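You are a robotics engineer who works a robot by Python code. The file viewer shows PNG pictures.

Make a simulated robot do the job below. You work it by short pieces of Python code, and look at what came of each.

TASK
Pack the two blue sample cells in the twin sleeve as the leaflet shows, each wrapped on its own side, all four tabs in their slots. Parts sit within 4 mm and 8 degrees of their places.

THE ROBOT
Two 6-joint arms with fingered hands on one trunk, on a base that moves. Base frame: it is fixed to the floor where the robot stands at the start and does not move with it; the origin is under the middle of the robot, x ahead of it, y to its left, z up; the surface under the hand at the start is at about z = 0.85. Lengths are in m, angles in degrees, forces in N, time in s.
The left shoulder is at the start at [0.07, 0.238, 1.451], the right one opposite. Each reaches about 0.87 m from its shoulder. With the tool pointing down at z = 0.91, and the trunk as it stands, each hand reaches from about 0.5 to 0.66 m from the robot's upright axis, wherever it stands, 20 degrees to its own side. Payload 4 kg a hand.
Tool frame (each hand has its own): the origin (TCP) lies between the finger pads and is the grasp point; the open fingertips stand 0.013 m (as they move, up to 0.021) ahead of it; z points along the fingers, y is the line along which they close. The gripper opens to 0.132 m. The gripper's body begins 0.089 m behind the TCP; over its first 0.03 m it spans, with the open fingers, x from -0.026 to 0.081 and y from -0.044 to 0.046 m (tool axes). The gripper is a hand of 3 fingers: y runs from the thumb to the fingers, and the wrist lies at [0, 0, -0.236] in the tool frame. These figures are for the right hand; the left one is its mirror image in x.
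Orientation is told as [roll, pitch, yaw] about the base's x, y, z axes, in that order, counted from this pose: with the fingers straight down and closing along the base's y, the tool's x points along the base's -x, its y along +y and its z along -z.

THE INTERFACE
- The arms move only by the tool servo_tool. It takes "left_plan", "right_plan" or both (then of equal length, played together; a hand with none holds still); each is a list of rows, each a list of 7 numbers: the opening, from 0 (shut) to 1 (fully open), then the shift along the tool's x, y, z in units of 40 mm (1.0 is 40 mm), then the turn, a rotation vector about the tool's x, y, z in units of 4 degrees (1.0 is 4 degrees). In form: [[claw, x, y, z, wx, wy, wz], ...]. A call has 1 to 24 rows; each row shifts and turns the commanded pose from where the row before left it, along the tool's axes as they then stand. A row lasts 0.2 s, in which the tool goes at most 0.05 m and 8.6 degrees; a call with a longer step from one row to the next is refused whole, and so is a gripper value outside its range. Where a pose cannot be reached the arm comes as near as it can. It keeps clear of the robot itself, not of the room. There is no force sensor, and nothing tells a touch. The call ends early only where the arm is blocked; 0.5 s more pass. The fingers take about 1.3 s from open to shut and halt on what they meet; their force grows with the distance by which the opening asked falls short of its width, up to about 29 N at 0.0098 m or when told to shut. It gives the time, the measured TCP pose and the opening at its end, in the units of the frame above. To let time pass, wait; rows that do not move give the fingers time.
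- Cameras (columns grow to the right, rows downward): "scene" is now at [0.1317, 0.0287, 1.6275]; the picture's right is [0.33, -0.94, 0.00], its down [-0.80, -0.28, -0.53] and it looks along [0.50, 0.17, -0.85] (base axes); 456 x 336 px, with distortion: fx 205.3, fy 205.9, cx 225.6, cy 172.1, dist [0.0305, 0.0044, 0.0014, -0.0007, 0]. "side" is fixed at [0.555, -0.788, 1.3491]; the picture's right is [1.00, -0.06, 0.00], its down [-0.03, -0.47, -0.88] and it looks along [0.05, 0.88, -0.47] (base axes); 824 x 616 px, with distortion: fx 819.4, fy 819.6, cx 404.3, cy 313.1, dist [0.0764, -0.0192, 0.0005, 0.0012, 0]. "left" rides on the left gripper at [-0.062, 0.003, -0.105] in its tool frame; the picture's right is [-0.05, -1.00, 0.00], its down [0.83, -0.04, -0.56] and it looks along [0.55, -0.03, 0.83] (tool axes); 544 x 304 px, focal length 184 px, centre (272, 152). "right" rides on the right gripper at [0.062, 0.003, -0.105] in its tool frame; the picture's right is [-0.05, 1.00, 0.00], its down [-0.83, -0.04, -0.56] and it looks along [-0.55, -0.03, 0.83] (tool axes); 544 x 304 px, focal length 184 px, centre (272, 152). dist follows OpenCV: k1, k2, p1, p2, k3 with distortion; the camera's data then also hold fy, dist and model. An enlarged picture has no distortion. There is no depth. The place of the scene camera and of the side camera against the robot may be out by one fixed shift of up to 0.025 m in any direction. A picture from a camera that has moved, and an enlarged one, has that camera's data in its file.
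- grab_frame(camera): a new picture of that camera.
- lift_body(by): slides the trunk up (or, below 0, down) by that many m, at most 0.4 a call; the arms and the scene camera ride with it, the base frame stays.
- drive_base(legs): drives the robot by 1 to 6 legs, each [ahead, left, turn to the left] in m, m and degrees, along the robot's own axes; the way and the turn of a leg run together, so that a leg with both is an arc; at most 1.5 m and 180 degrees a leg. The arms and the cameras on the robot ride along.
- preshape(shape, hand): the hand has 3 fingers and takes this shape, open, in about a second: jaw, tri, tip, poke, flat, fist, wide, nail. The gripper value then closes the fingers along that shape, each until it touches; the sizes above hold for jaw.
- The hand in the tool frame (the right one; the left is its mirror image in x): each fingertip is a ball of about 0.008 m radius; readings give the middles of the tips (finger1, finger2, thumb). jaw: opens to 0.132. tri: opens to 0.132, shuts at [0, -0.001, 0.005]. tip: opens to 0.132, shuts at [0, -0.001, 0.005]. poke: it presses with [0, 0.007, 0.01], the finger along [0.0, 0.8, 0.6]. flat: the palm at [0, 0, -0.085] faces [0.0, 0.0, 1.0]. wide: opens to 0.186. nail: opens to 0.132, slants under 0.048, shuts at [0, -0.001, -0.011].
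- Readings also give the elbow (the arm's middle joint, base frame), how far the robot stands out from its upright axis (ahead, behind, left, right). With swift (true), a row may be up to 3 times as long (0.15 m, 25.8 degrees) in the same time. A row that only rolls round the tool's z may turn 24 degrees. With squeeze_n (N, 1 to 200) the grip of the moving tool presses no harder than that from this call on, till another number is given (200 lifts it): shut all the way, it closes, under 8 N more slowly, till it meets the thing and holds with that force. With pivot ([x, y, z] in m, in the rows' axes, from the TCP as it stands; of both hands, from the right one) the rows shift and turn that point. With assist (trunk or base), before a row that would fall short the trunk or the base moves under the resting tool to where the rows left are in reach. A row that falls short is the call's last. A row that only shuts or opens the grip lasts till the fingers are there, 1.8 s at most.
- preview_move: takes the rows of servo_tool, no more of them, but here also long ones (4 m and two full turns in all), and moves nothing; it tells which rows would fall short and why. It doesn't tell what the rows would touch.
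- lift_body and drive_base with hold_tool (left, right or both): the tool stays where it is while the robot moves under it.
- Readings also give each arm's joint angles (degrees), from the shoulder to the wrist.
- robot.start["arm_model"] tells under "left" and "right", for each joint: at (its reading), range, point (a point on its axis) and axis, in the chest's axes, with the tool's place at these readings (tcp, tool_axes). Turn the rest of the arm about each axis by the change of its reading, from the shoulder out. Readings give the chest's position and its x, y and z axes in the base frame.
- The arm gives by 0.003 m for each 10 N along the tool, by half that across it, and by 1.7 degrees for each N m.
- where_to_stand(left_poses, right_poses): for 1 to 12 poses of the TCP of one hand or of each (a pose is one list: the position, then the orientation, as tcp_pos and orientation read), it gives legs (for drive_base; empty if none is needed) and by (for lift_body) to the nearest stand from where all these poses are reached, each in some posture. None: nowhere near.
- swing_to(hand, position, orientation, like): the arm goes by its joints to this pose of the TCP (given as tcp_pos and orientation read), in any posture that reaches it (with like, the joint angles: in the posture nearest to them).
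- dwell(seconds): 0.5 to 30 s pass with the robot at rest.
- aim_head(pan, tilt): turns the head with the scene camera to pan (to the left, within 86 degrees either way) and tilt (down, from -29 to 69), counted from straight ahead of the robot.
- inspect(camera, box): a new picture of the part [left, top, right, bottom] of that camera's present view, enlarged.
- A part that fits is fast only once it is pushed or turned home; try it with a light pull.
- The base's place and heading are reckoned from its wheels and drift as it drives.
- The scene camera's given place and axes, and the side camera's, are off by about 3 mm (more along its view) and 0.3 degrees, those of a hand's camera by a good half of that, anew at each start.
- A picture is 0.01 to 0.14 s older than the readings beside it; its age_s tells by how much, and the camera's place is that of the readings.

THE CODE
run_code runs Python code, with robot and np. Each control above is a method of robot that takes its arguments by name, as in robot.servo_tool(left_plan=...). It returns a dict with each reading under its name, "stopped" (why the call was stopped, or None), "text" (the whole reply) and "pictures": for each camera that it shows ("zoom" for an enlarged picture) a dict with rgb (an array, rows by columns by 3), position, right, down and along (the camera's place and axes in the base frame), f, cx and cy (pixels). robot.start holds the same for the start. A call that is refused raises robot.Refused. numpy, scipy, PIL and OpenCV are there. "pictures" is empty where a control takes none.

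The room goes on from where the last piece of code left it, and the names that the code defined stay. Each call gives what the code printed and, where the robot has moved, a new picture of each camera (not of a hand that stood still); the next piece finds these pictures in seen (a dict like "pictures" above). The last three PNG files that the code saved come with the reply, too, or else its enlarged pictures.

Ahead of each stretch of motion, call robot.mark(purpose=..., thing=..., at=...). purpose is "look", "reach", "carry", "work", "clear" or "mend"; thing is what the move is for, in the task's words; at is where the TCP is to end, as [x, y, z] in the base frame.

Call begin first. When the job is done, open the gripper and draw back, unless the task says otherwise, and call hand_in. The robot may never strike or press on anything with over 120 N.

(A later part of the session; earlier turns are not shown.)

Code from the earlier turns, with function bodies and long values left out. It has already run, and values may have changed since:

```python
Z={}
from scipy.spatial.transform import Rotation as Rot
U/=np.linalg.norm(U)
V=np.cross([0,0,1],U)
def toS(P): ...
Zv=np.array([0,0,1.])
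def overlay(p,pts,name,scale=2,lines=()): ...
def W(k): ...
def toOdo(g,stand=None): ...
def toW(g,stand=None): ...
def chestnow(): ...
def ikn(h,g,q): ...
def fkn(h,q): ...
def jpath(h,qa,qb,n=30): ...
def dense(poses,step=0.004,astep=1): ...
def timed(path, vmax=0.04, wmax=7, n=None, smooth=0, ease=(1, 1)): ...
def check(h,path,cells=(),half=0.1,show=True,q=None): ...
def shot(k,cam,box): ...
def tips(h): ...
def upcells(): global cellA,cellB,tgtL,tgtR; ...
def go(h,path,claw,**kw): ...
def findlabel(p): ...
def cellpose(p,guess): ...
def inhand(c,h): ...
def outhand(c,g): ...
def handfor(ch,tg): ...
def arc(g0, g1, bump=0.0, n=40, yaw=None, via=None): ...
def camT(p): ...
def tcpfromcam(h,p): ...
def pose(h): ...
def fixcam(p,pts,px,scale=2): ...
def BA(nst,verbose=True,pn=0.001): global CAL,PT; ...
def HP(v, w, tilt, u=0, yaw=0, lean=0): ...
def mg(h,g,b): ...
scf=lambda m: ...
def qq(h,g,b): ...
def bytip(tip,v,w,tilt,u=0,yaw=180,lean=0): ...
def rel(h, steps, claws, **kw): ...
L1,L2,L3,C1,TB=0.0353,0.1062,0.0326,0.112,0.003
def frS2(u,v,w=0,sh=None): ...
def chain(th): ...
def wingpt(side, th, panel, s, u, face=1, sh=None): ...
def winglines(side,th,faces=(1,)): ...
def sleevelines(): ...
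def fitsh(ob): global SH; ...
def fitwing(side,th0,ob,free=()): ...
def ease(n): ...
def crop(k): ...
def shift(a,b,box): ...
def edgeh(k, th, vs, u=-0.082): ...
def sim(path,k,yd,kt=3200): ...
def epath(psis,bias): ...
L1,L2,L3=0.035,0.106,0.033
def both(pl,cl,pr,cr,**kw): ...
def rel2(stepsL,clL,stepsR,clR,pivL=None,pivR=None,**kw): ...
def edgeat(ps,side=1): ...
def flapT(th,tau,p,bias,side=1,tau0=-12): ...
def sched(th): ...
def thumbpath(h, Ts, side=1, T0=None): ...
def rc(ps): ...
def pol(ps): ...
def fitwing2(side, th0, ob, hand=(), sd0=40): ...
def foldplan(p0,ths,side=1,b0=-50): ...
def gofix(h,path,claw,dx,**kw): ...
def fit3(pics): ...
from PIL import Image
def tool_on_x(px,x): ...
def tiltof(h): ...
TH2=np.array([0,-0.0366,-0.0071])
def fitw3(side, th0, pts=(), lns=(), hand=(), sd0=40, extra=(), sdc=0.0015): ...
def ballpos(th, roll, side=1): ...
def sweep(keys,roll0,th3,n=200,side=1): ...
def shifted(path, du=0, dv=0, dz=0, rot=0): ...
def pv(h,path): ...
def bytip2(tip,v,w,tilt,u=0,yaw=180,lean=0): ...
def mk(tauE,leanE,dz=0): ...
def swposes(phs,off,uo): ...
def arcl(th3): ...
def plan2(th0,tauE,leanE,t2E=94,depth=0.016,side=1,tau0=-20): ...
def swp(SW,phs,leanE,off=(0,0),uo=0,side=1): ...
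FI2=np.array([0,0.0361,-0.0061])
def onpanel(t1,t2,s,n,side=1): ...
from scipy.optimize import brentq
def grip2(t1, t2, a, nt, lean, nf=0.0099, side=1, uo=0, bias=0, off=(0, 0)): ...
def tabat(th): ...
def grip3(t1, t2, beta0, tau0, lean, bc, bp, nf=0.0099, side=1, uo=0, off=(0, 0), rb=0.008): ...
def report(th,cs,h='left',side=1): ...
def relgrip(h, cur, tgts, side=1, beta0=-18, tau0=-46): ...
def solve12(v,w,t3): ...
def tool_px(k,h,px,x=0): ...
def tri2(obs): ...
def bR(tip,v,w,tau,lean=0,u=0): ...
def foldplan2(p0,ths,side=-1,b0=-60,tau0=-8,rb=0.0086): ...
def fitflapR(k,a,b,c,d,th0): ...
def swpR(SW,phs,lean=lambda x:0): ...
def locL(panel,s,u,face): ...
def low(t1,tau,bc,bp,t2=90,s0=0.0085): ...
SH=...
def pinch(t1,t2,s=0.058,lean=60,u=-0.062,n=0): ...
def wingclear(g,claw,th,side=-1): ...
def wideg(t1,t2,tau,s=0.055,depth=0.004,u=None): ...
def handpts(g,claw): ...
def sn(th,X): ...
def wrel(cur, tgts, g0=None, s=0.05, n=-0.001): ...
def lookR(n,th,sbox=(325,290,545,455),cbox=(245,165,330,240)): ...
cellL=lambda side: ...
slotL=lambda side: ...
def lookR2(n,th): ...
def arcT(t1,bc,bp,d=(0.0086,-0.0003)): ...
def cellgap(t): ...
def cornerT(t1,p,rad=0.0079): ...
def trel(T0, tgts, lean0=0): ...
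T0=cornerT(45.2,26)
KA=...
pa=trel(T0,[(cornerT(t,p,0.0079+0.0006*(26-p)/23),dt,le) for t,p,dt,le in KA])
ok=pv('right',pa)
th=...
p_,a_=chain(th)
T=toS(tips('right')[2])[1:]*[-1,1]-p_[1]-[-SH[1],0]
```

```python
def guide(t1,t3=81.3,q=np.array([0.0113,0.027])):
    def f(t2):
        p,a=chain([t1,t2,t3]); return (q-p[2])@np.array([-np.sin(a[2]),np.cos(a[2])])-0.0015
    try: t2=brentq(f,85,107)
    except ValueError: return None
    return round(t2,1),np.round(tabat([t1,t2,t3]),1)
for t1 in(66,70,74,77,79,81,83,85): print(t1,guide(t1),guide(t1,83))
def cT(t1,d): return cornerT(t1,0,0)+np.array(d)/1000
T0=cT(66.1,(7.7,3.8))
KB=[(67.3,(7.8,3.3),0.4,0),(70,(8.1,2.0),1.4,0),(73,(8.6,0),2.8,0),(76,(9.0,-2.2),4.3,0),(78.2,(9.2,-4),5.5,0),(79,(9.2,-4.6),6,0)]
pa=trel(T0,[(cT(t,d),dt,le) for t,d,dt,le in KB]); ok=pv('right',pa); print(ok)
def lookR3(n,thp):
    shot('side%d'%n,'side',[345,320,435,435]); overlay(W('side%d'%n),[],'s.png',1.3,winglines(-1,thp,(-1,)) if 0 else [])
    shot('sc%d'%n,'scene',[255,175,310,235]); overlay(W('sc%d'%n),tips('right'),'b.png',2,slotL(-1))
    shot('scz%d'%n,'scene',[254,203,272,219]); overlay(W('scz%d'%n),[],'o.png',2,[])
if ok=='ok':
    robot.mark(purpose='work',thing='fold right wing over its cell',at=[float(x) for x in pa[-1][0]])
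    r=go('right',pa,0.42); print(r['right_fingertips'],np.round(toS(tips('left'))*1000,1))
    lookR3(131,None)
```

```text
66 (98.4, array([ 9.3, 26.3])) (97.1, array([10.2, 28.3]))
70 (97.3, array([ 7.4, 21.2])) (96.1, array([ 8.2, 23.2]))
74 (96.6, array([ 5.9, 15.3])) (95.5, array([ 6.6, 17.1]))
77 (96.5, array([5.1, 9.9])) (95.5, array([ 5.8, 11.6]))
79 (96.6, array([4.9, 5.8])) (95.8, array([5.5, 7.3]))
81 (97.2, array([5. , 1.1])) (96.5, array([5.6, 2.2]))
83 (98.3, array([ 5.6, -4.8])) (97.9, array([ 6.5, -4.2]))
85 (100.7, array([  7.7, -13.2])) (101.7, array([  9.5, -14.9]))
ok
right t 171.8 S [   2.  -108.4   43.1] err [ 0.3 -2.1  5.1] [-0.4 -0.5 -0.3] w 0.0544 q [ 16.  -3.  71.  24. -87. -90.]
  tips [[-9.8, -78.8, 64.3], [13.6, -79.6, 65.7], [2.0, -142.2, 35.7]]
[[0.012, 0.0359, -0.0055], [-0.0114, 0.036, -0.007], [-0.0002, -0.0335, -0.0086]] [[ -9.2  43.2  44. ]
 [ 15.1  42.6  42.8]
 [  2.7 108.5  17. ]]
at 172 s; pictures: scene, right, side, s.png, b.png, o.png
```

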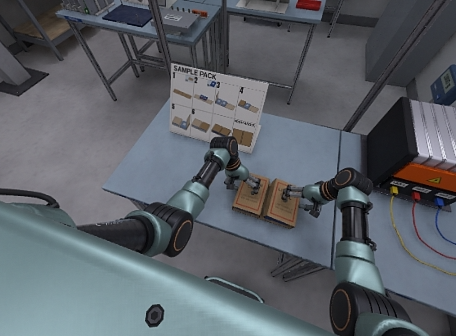

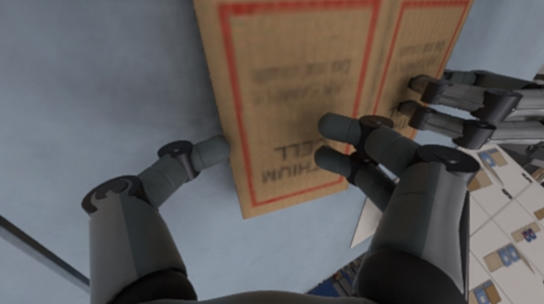

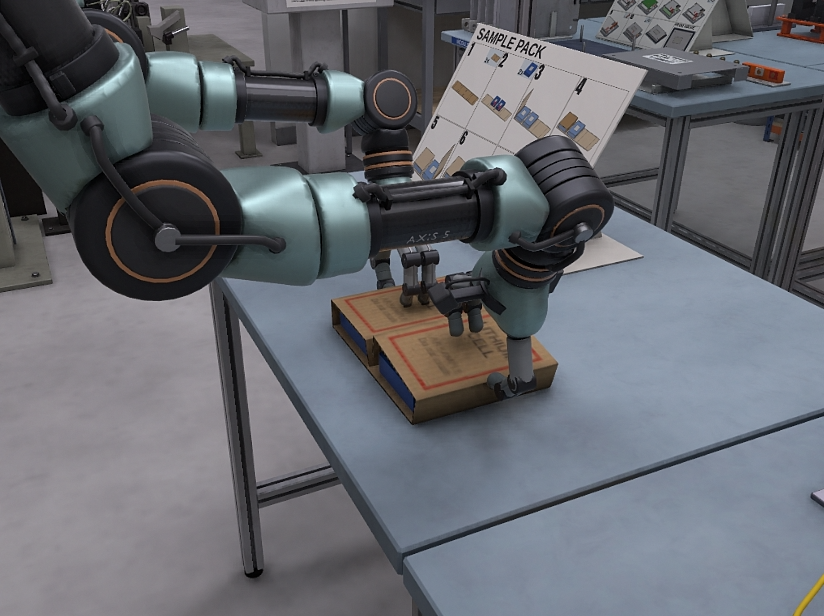

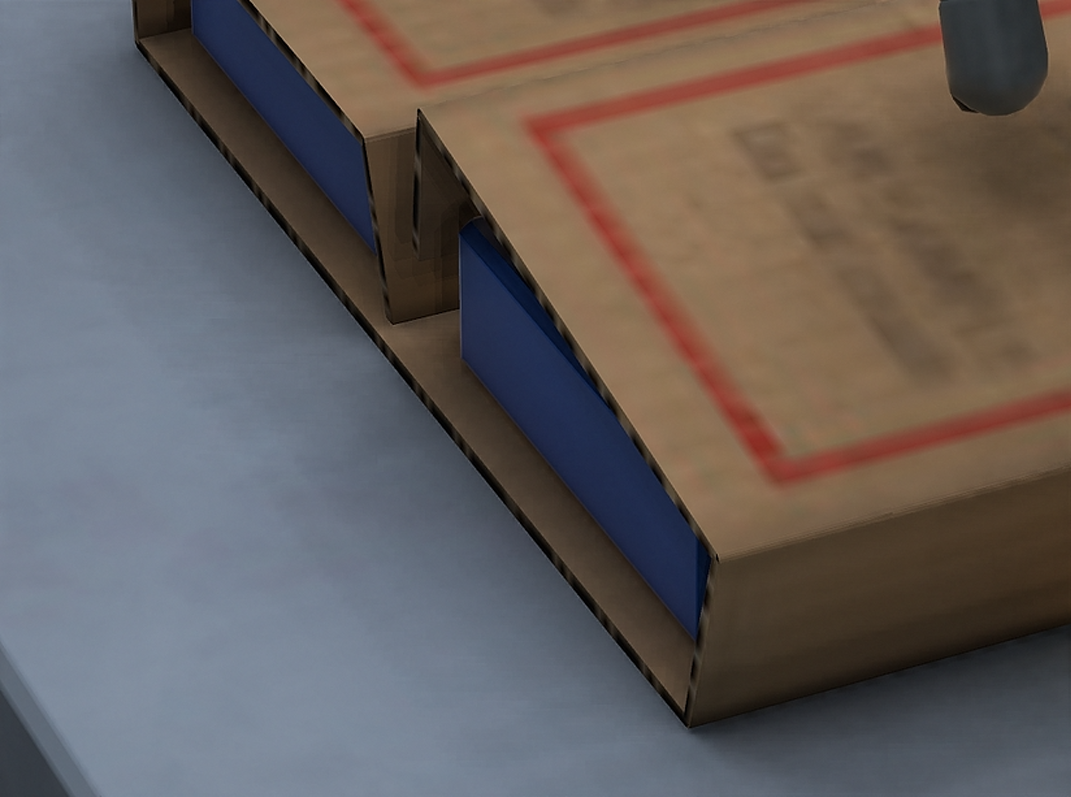

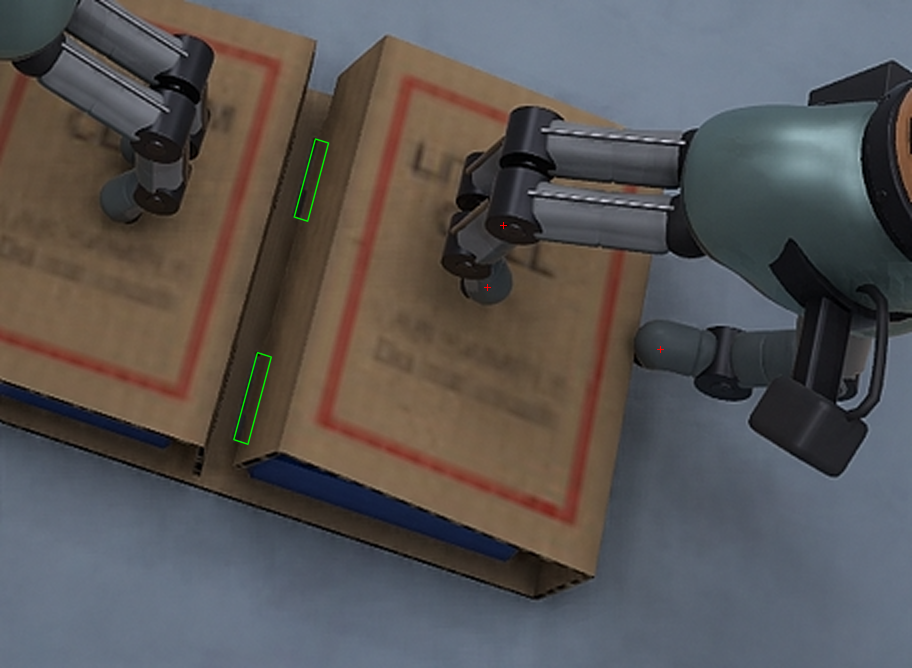

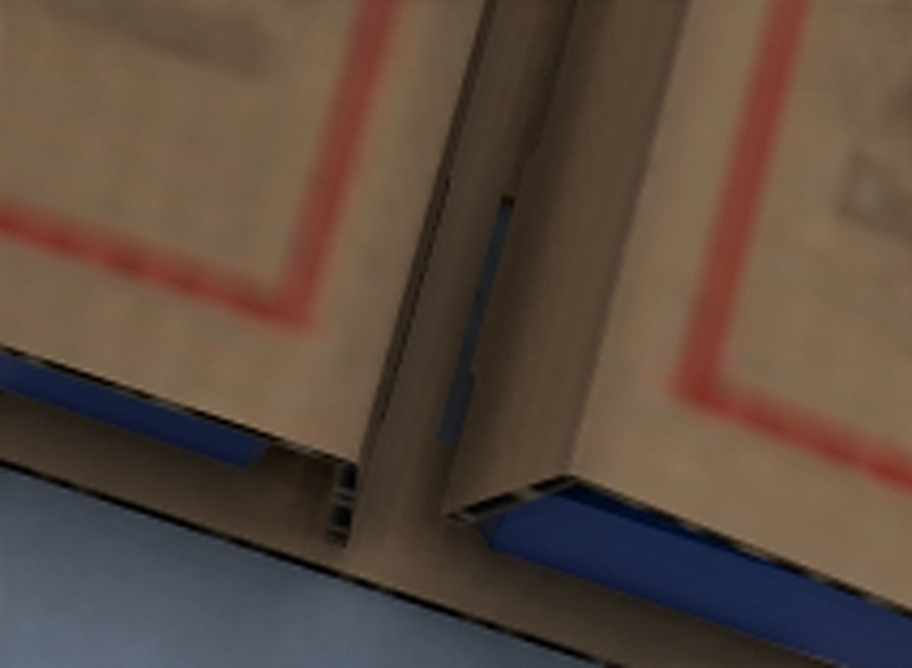

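```python
SH=SH+np.array([0,0.0005,0])
th,cs=fitw3(-1,np.array([73,97,81]),[('sc131',(3,L3,-0.079,-1),(235,463)),('sc131',(3,L3,0.079,-1),(338,76)),('sc131',(3,0,-0.082,-1),(279,452)),('sc131',(3,0,0.082,-1),(387,36)),('sc131',(2,0,-0.082,-1),(594,576)),
   ('scz131',(3,L3,-0.079,-1),(444,515)),('scz131',(3,0,-0.082,-1),(570,475)),
   ('side131',(2,0,-0.082,-1),(720,561)),('side131',(2,L2,-0.082,-1),(419,109)),('side131',(3,L3,-0.079,-1),(413,245))],sd0=[20,20,10])
print([sn(th,X) for X in tips('right')])
p_,a_=chain(th); T=toS(tips('right')[2])[1:]*[-1,1]-p_[1]-[-SH[1],0]; print('thumb rel C2',np.round(T*1000,1),np.round(np.degrees(np.arctan2(T[1],T[0])),1))
overlay(W('scz131'),[],'o.png',2,winglines(-1,th,(-1,))+slotL(-1))
P,R=toW(pose('right')); print('tau',-np.degrees(np.arctan2(R[:,2]@V,-R[2,2])),'lean',np.degrees(np.arcsin(R[:,2]@U)))
TH3=np.array([0,-0.0335,-0.0086])
for ta,w in[(-20,0.0375),(-14,0.039),(-10,0.040),(-6,0.0405),(-3,0.0405)]:
    print(ta,[(le,pv('right',[bR(TH3,0.127,w-0.003,ta,le)])) for le in(0,-6,-12,-18)],np.round(toS(toW(bR(TH3,0.132,w,ta,0))[0]+toW(bR(TH3,0.132,w,ta,0))[1]@FI2)*1000,1))
```

```text
th [73.4 96.7 80.4] sd [0.2 0.2 0.3] rms 1.21 chain [[112.0, -1.5], [122.0, 32.0], [17.6, 50.3], [6.6, 19.2]] tab [ 5.6 16.4] cam [0. 0. 0.] [1.5 1.5 1.5]
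  res [-0.5  1.9  0.8  0.3  0.7 -0.2  0.7 -0.1  1.5  0.9 -0.5  1.   1.8  1.1 -2.4 -3.6  1.1 -0.7 -1.9  0.3]
[array([60.7, 22.1]), array([60.2, 23.6]), array([-6.6,  4.9])]
thumb rel C2 [7.4 3.6] 26.3
tau -26.87408957556408 lean 0.22655821529766398
-20 [(0, 'ok'), (-6, 'ok'), (-12, 'ok'), (-18, 'ok')] [  0.  -65.7  59. ]
-14 [(0, ('1', "the arm would meet the robot's body", '0.004')), (-6, 'ok'), (-12, 'ok'), (-18, 'ok')] [  0.  -63.9  53.4]
-10 [(0, ('1', "the arm would meet the robot's body", '0.007')), (-6, ('1', "the arm would meet the robot's body", '0.005')), (-12, 'ok'), (-18, 'ok')] [  0.  -63.   49.6]
-6 [(0, ('1', "the arm would meet the robot's body", '0.009')), (-6, ('1', "the arm would meet the robot's body", '0.008')), (-12, 'ok'), (-18, 'ok')] [  0.  -62.5  45.3]
-3 [(0, ('1', "the arm would meet the robot's body", '0.01')), (-6, ('1', "the arm would meet the robot's body", '0.009')), (-12, ('1', "the arm would meet the robot's body", '0.005')), (-18, 'ok')] [  0.  -62.4  41.6]
at 172 s; pictures: scene, side, o.png
```

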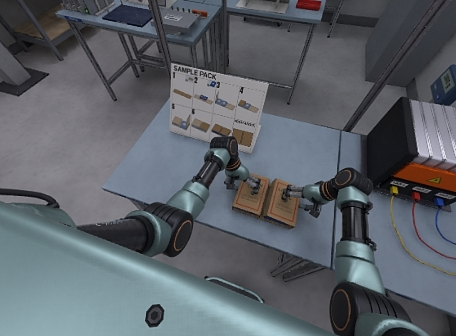

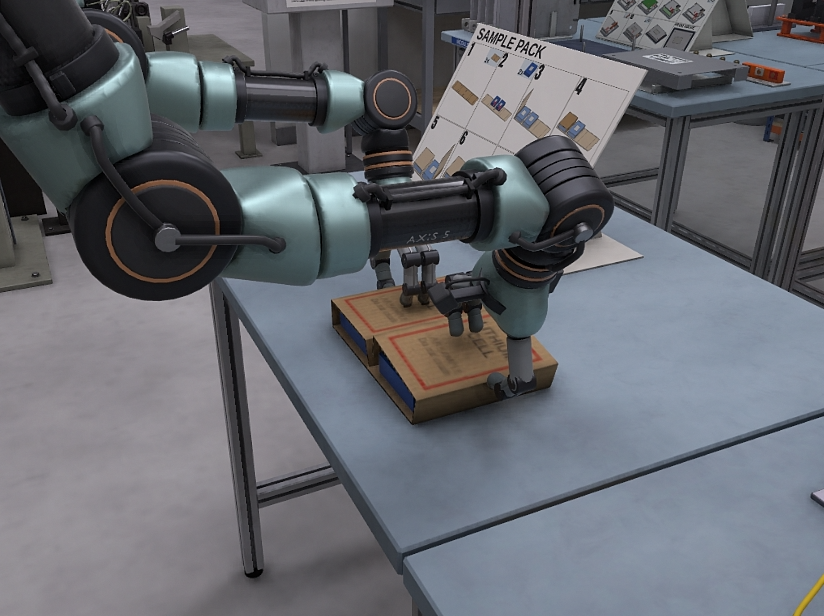

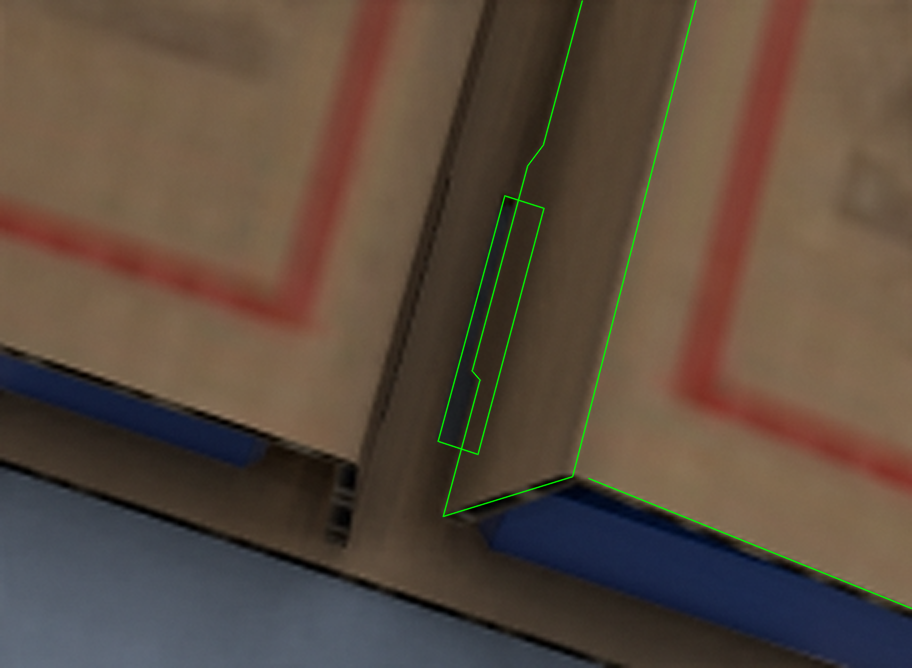

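```python
def trel(T0,tgts,lean0=0,tip=None):
    tip=TH3 if tip is None else tip
    P,R=toW(pose('right')); X=P+R@tip; tau=-np.degrees(np.arctan2(R[:,2]@V,-R[2,2])); out=[]
    R0=HP(0,0,-tau,0,0,lean0)[1]
    for T,dt,le in tgts:
        R1=HP(0,0,-(tau+dt),0,0,le)[1]@R0.T@R; d=T-T0
        out.append(toOdo((X-d[0]*V+d[1]*Zv-R1@tip,R1)))
    return out
T0=cornerT(73.4,26.3,0.0082); tg=[]
for f in(0.12,0.35,0.6,0.82,0.95,1):
    tg.append((cornerT(73.4+9*f,26.3+7*f,0.0082)+f*np.array([0.0011,0.0008]),9*f,-5*f))
pa=trel(T0,tg); ok=pv('right',pa); print(ok,np.round((tg[-1][0]-T0)*1000,1))
if ok=='ok':
    robot.mark(purpose='work',thing='right wing tabs into their slots',at=[float(x) for x in pa[-1][0]])
    r=go('right',pa,0.42); print(r['right_fingertips'],np.round(toS(tips('left'))*1000,1))
    lookR3(132,None)
```

```text
ok [-4.8  2.8]
right t 173.5 S [   2.3 -101.7   42.1] err [1.1 1.2 1.5] [-0.3  0.   0.1] w 0.0549 q [ 21.  -8.  67.  10. -92. -88.]
  tips [[-9.1, -69.4, 59.1], [14.4, -69.3, 58.7], [3.5, -139.9, 36.8]]
[[0.012, 0.0359, -0.0055], [-0.0114, 0.036, -0.007], [-0.0008, -0.038, -0.0065]] [[ -9.3  43.7  43.5]
 [ 14.4  42.   42.2]
 [  2.6 109.1  16.5]]
at 173 s; pictures: scene, right, side, s.png, b.png, o.png
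```

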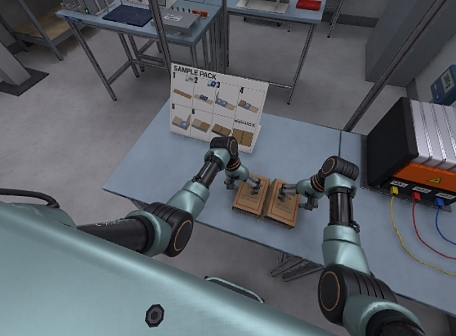

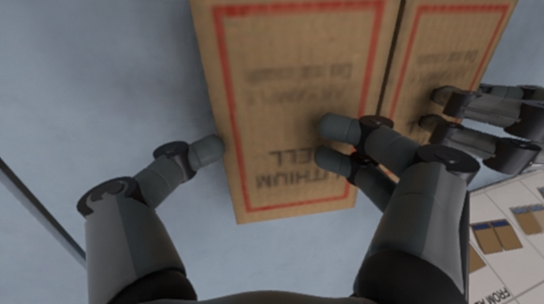

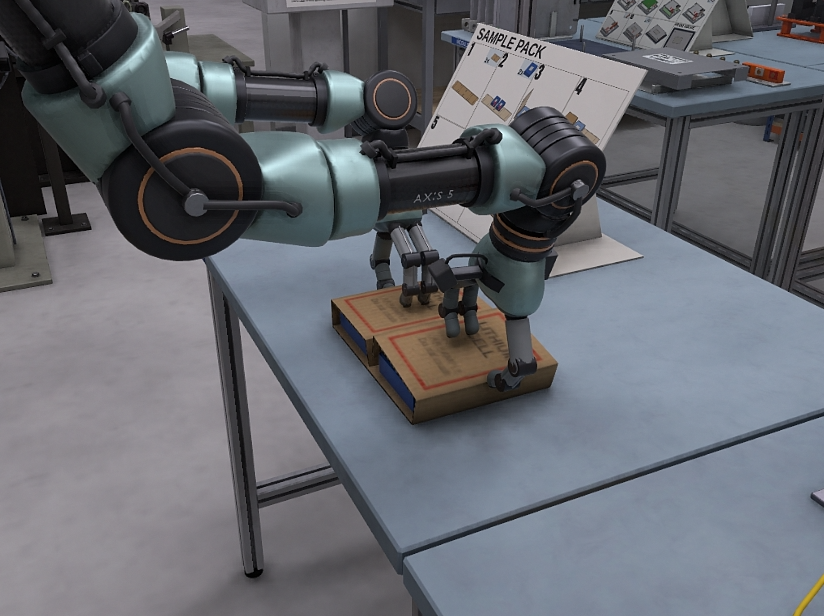

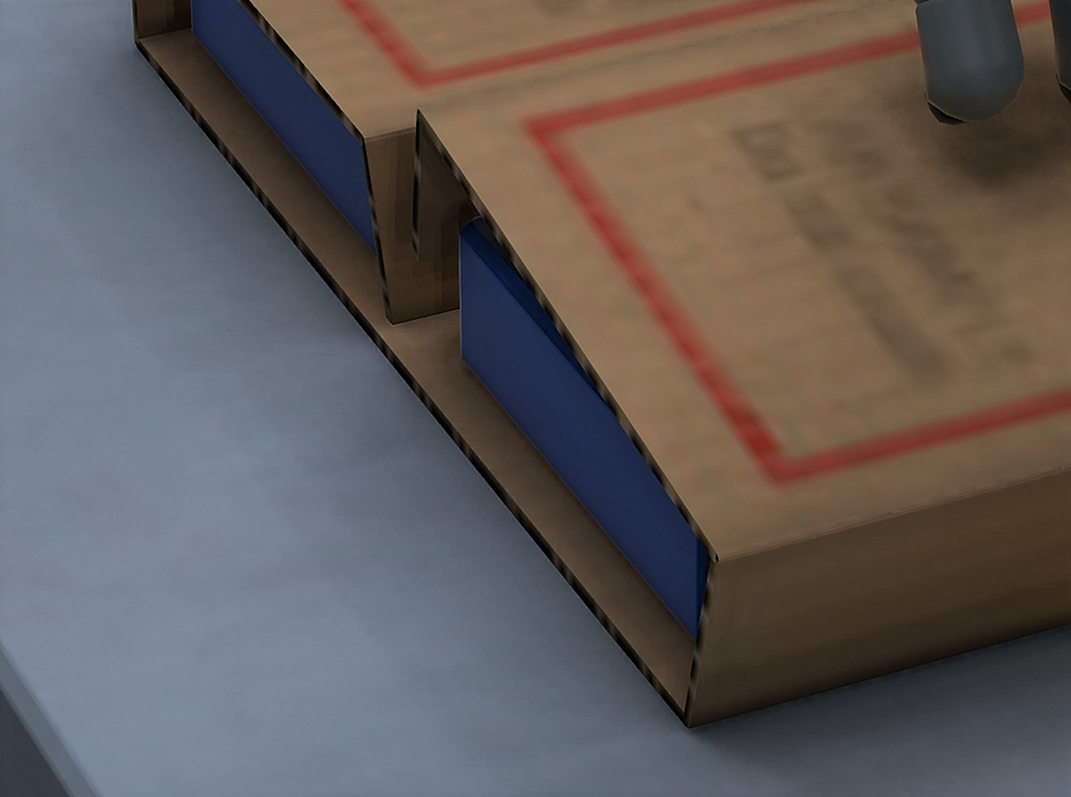

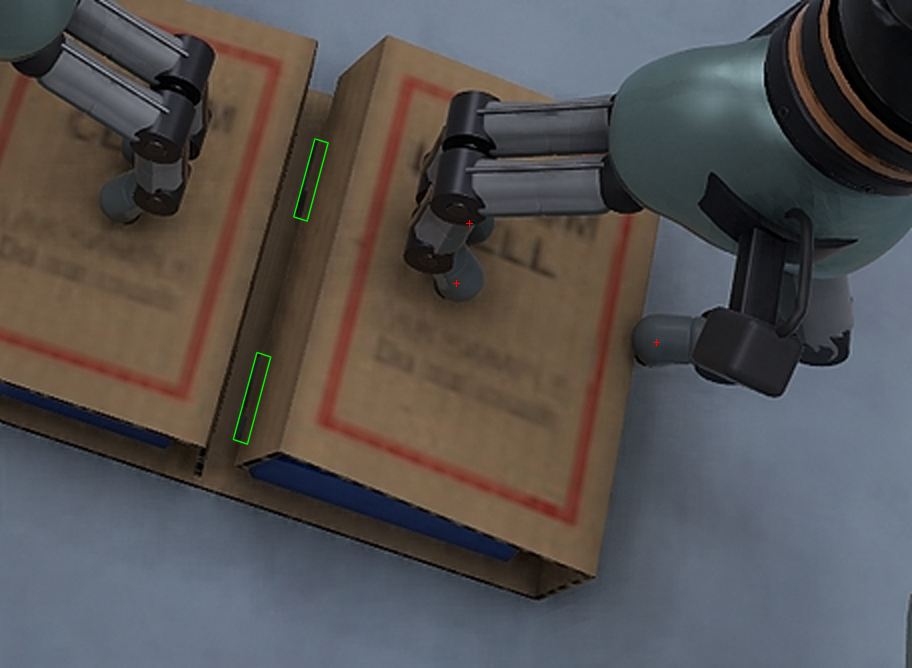

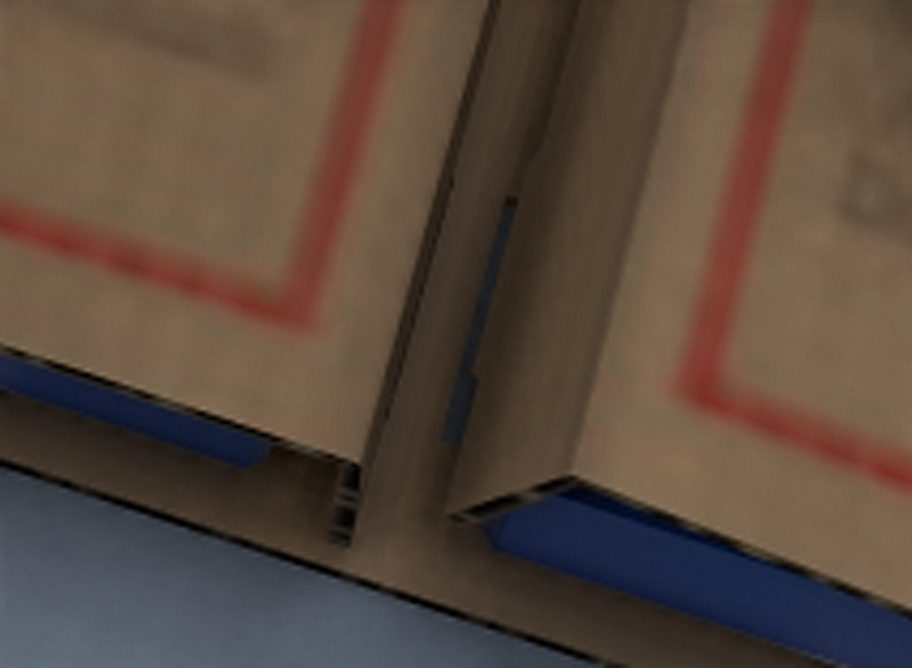

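```python
g=pose('right')
robot.mark(purpose='work',thing='right wing tabs into their slots',at=[float(x) for x in g[0]+0.006*V+0.003*Zv])
print(pv('right',[(g[0]+0.012*V-0.003*Zv,g[1])]))
r=rel('right',[(-0.3,1.0,0.8,0),(-0.6,2.8,1.9,0),(-0.8,4.8,2.8,0),(-0.8,6.0,3.2,0)],0.42)
g1=pose('right'); print(np.round((toS(toW(g1)[0])-toS(toW(g)[0]))*1000,1),np.round(np.degrees(Rot.from_matrix(g1[1]@g[1].T).as_rotvec())@U,2),np.round(toS(tips('left'))*1000,1))
lookR3(133,None)
```

```text
ok
right t 174.6 w 0.055 [[0.012, 0.0359, -0.0055], [-0.0114, 0.036, -0.007], [0.0002, -0.0368, -0.0067]] q [ 21.  -8.  67.  10. -92. -88.]
  tips [[-9.8, -62.6, 61.5], [13.6, -62.3, 61.1], [2.0, -131.9, 39.6]]
[-0.6  7.   2.3] 0.2 [[ -9.2  43.6  43.9]
 [ 14.5  41.9  42.7]
 [  2.7 109.   16.9]]
at 175 s; pictures: scene, right, side, s.png, b.png, o.png
```

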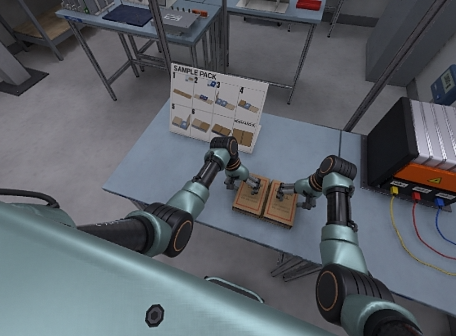

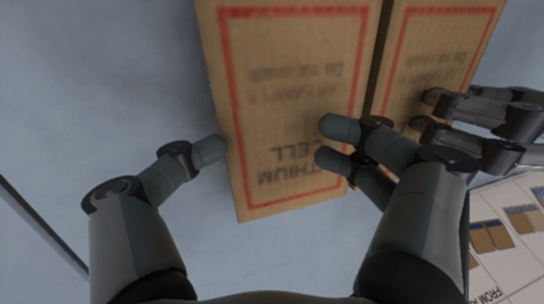

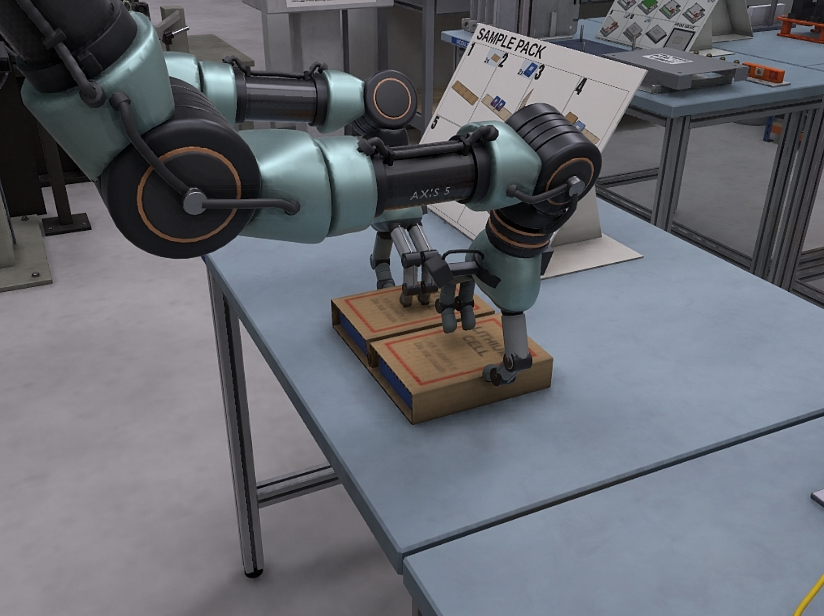

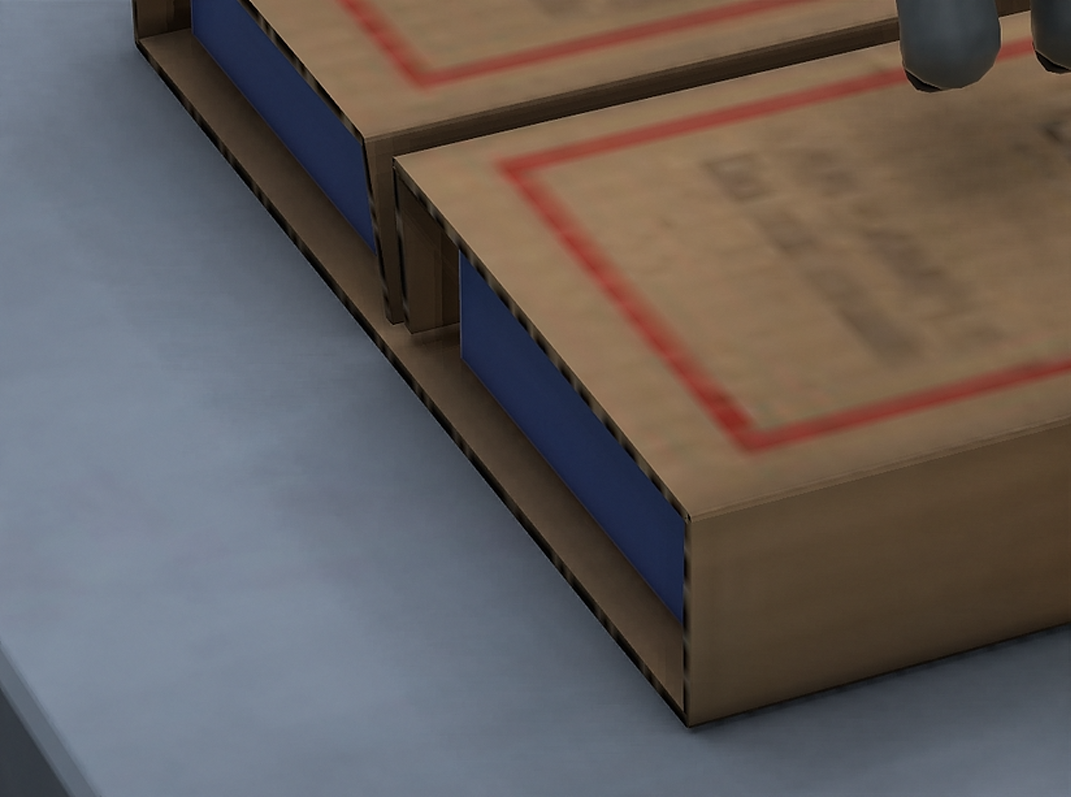

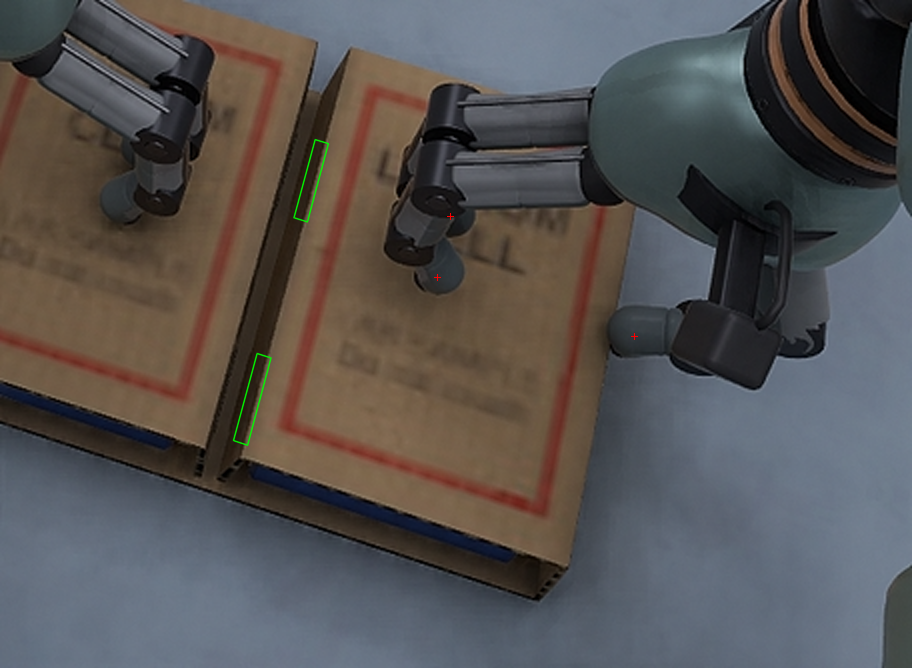

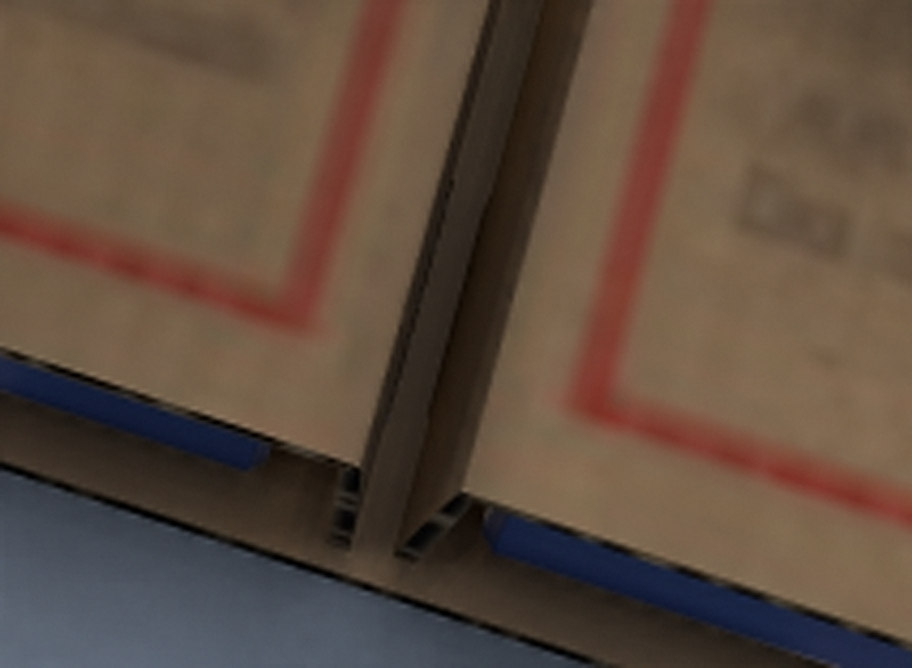

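```python
shot('side134','side',[368,335,398,375]); 
th,cs=fitw3(-1,np.array([86,93,82]),[('sc133',(3,0,0.082,-1),(350,47)),('sc133',(2,0,-0.082,-1),(568,568)),
   ('scz133',(3,L3,-0.079,-1),(393,553)),('scz133',(3,0,-0.082,-1),(465,491)),
   ('side133',(2,0,-0.082,-1),(692,519)),('side133',(2,L2,-0.082,-1),(393,159)),('side133',(3,L3,-0.079,1),(412,333))],sd0=[20,20,10])
print([sn(th,X) for X in tips('right')])
p_,a_=chain(th); T=toS(tips('right')[2])[1:]*[-1,1]-p_[1]-[-SH[1],0]; print('thumb rel C2',np.round(T*1000,1),np.round(np.degrees(np.arctan2(T[1],T[0])),1))
overlay(W('scz133'),[],'o.png',2,winglines(-1,th,(-1,))+slotL(-1)+slotL(1))
def boost(k,name,s=1.3,g=0.55):
    im=(255*(Z[k]['rgb']/255.)**g).astype(np.uint8); Image.fromarray(im).resize((int(im.shape[1]*s),int(im.shape[0]*s)),Image.LANCZOS).save(name)
boost('side134','s.png'); shot('scz134','scene',[257,205,269,218]); boost('scz134','b.png',2)
```

```text
th [88.2 90.3 83.5] sd [0.2 0.2 0.4] rms 1.56 chain [[112.0, -1.5], [113.1, 33.5], [7.1, 36.1], [2.6, 3.4]] tab [2.2 0.5] cam [0. 0. 0.] [1.5 1.5 1.5]
  res [ 1.5  1.1  1.4  0.1  0.2  2.   0.5  3.3 -2.5 -3.5  1.5 -1.6 -1.8 -1.2]
[array([64.1, 26.5]), array([64.3, 26. ]), array([-5.8,  6.3])]
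thumb rel C2 [5.9 6.1] 45.7
at 175 s; pictures: o.png, s.png, b.png
```

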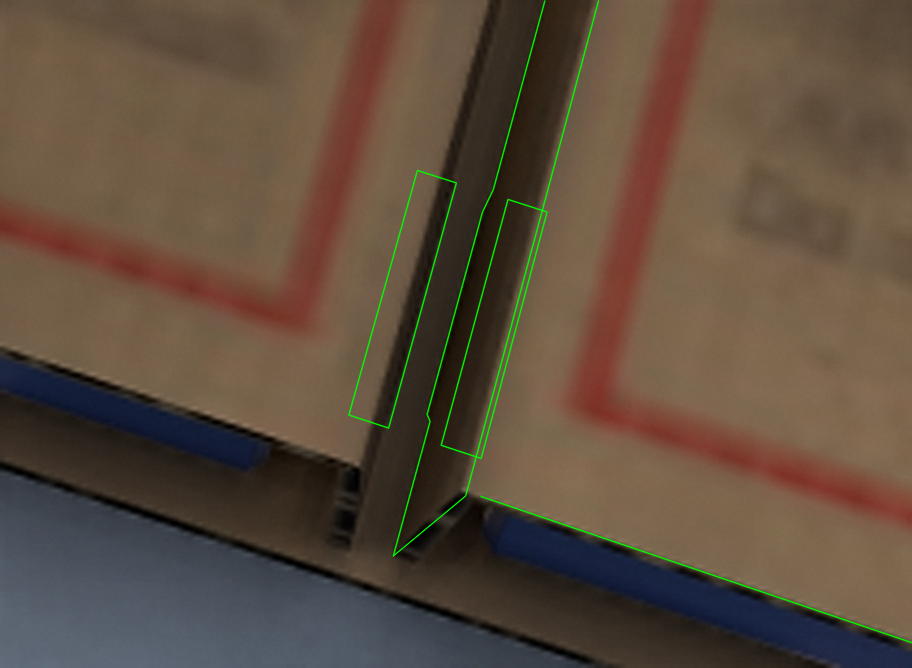

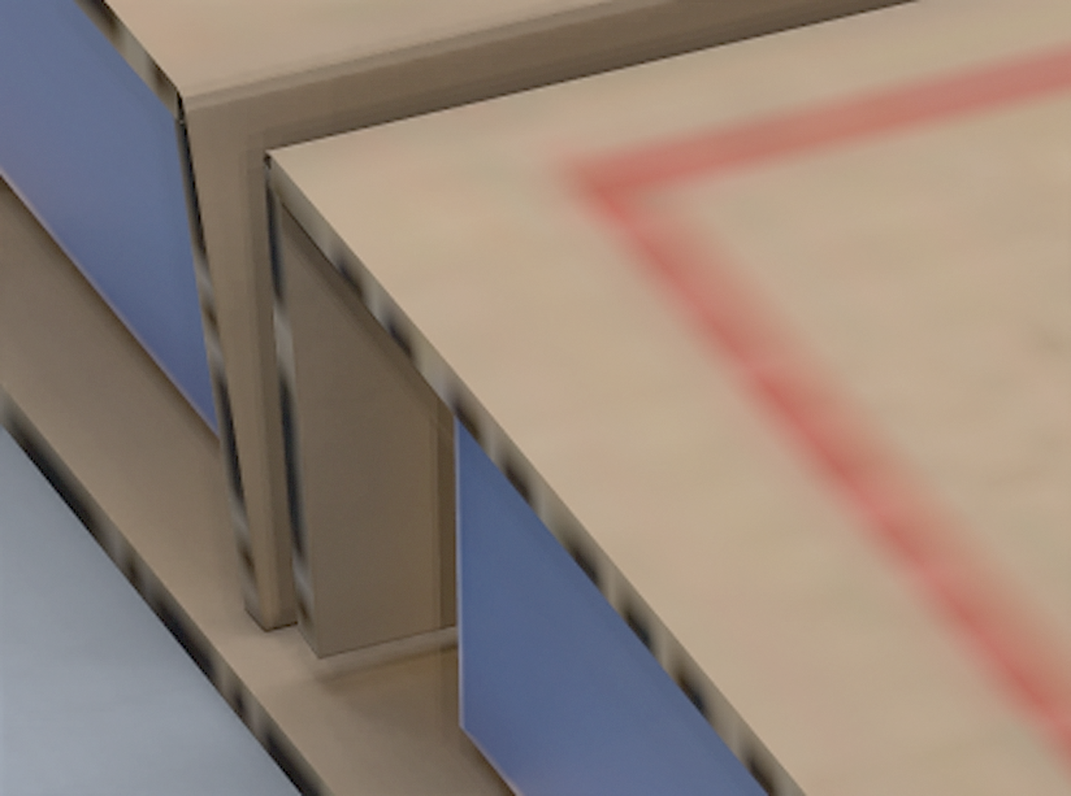

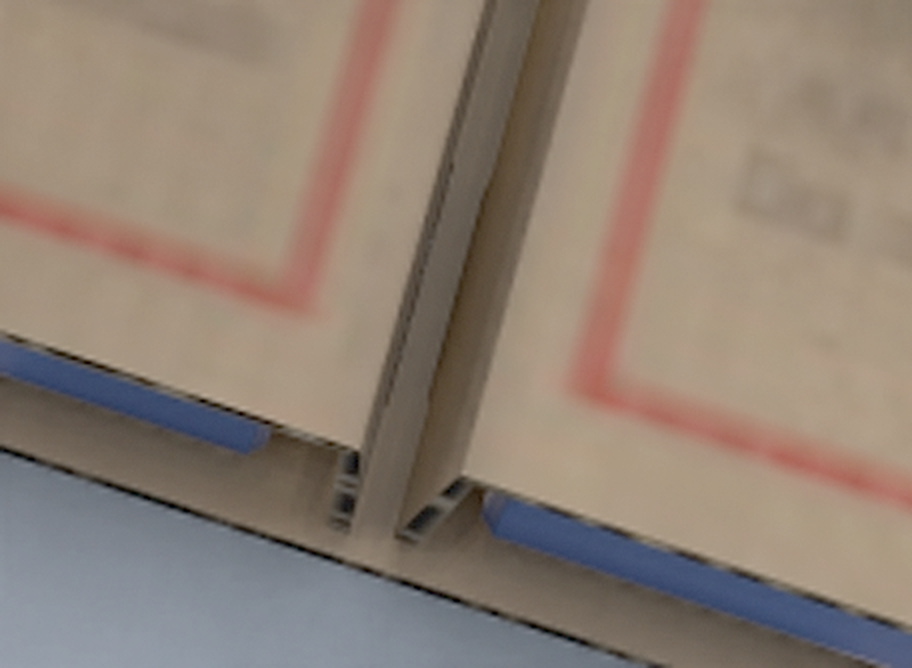

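```python
print(solve12(5.8,0,83.5),solve12(5.8,-3,83.5),solve12(5.8,0,82.5))
TH3=np.array([0,-0.0368,-0.0067])
T0=cornerT(88.2,45.7,0.0085); tg=[]
for f in(0.12,0.35,0.6,0.82,0.95,1):
    tg.append((cornerT(88.2-4.5*f,45.7+9*f,0.0085)+f*np.array([0.0018,0.0008]),9*f,-5-8.5*f))
pa=trel(T0,tg,lean0=-5); ok=pv('right',pa); print(ok,np.round((tg[-1][0]-T0)*1000,1))
off=0.003*V-0.004*Zv; print(pv('right',[(g[0]+off,g[1]) for g in pa]))
if ok=='ok':
    robot.mark(purpose='work',thing='right wing tabs into their slots',at=[float(x) for x in pa[-1][0]])
    r=go('right',pa,0.42); print(r['right_fingertips'],np.round(toS(tips('left'))*1000,1))
    lookR3(135,None)
```

```text
[82.3134 96.3471] [83.9318 96.3471] [81.286  97.3753]
ok [3.5 1.5]
ok
right t 176.2 S [ -1.1 -94.7  38.7] err [-1.8  3.3 -1.5] [ 0.9 -0.1  0.2] w 0.0552 q [ 29. -11.  53.   1. -95. -85.]
  tips [[-11.7, -60.7, 52.6], [11.4, -59.9, 48.8], [0.1, -131.1, 39.7]]
[[0.012, 0.0359, -0.0055], [-0.0114, 0.036, -0.007], [0.0006, -0.0357, -0.0072]] [[-10.2  44.6  43.6]
 [ 13.5  42.8  42.3]
 [  1.8 109.9  16.4]]
at 176 s; pictures: scene, right, side, s.png, b.png, o.png
```

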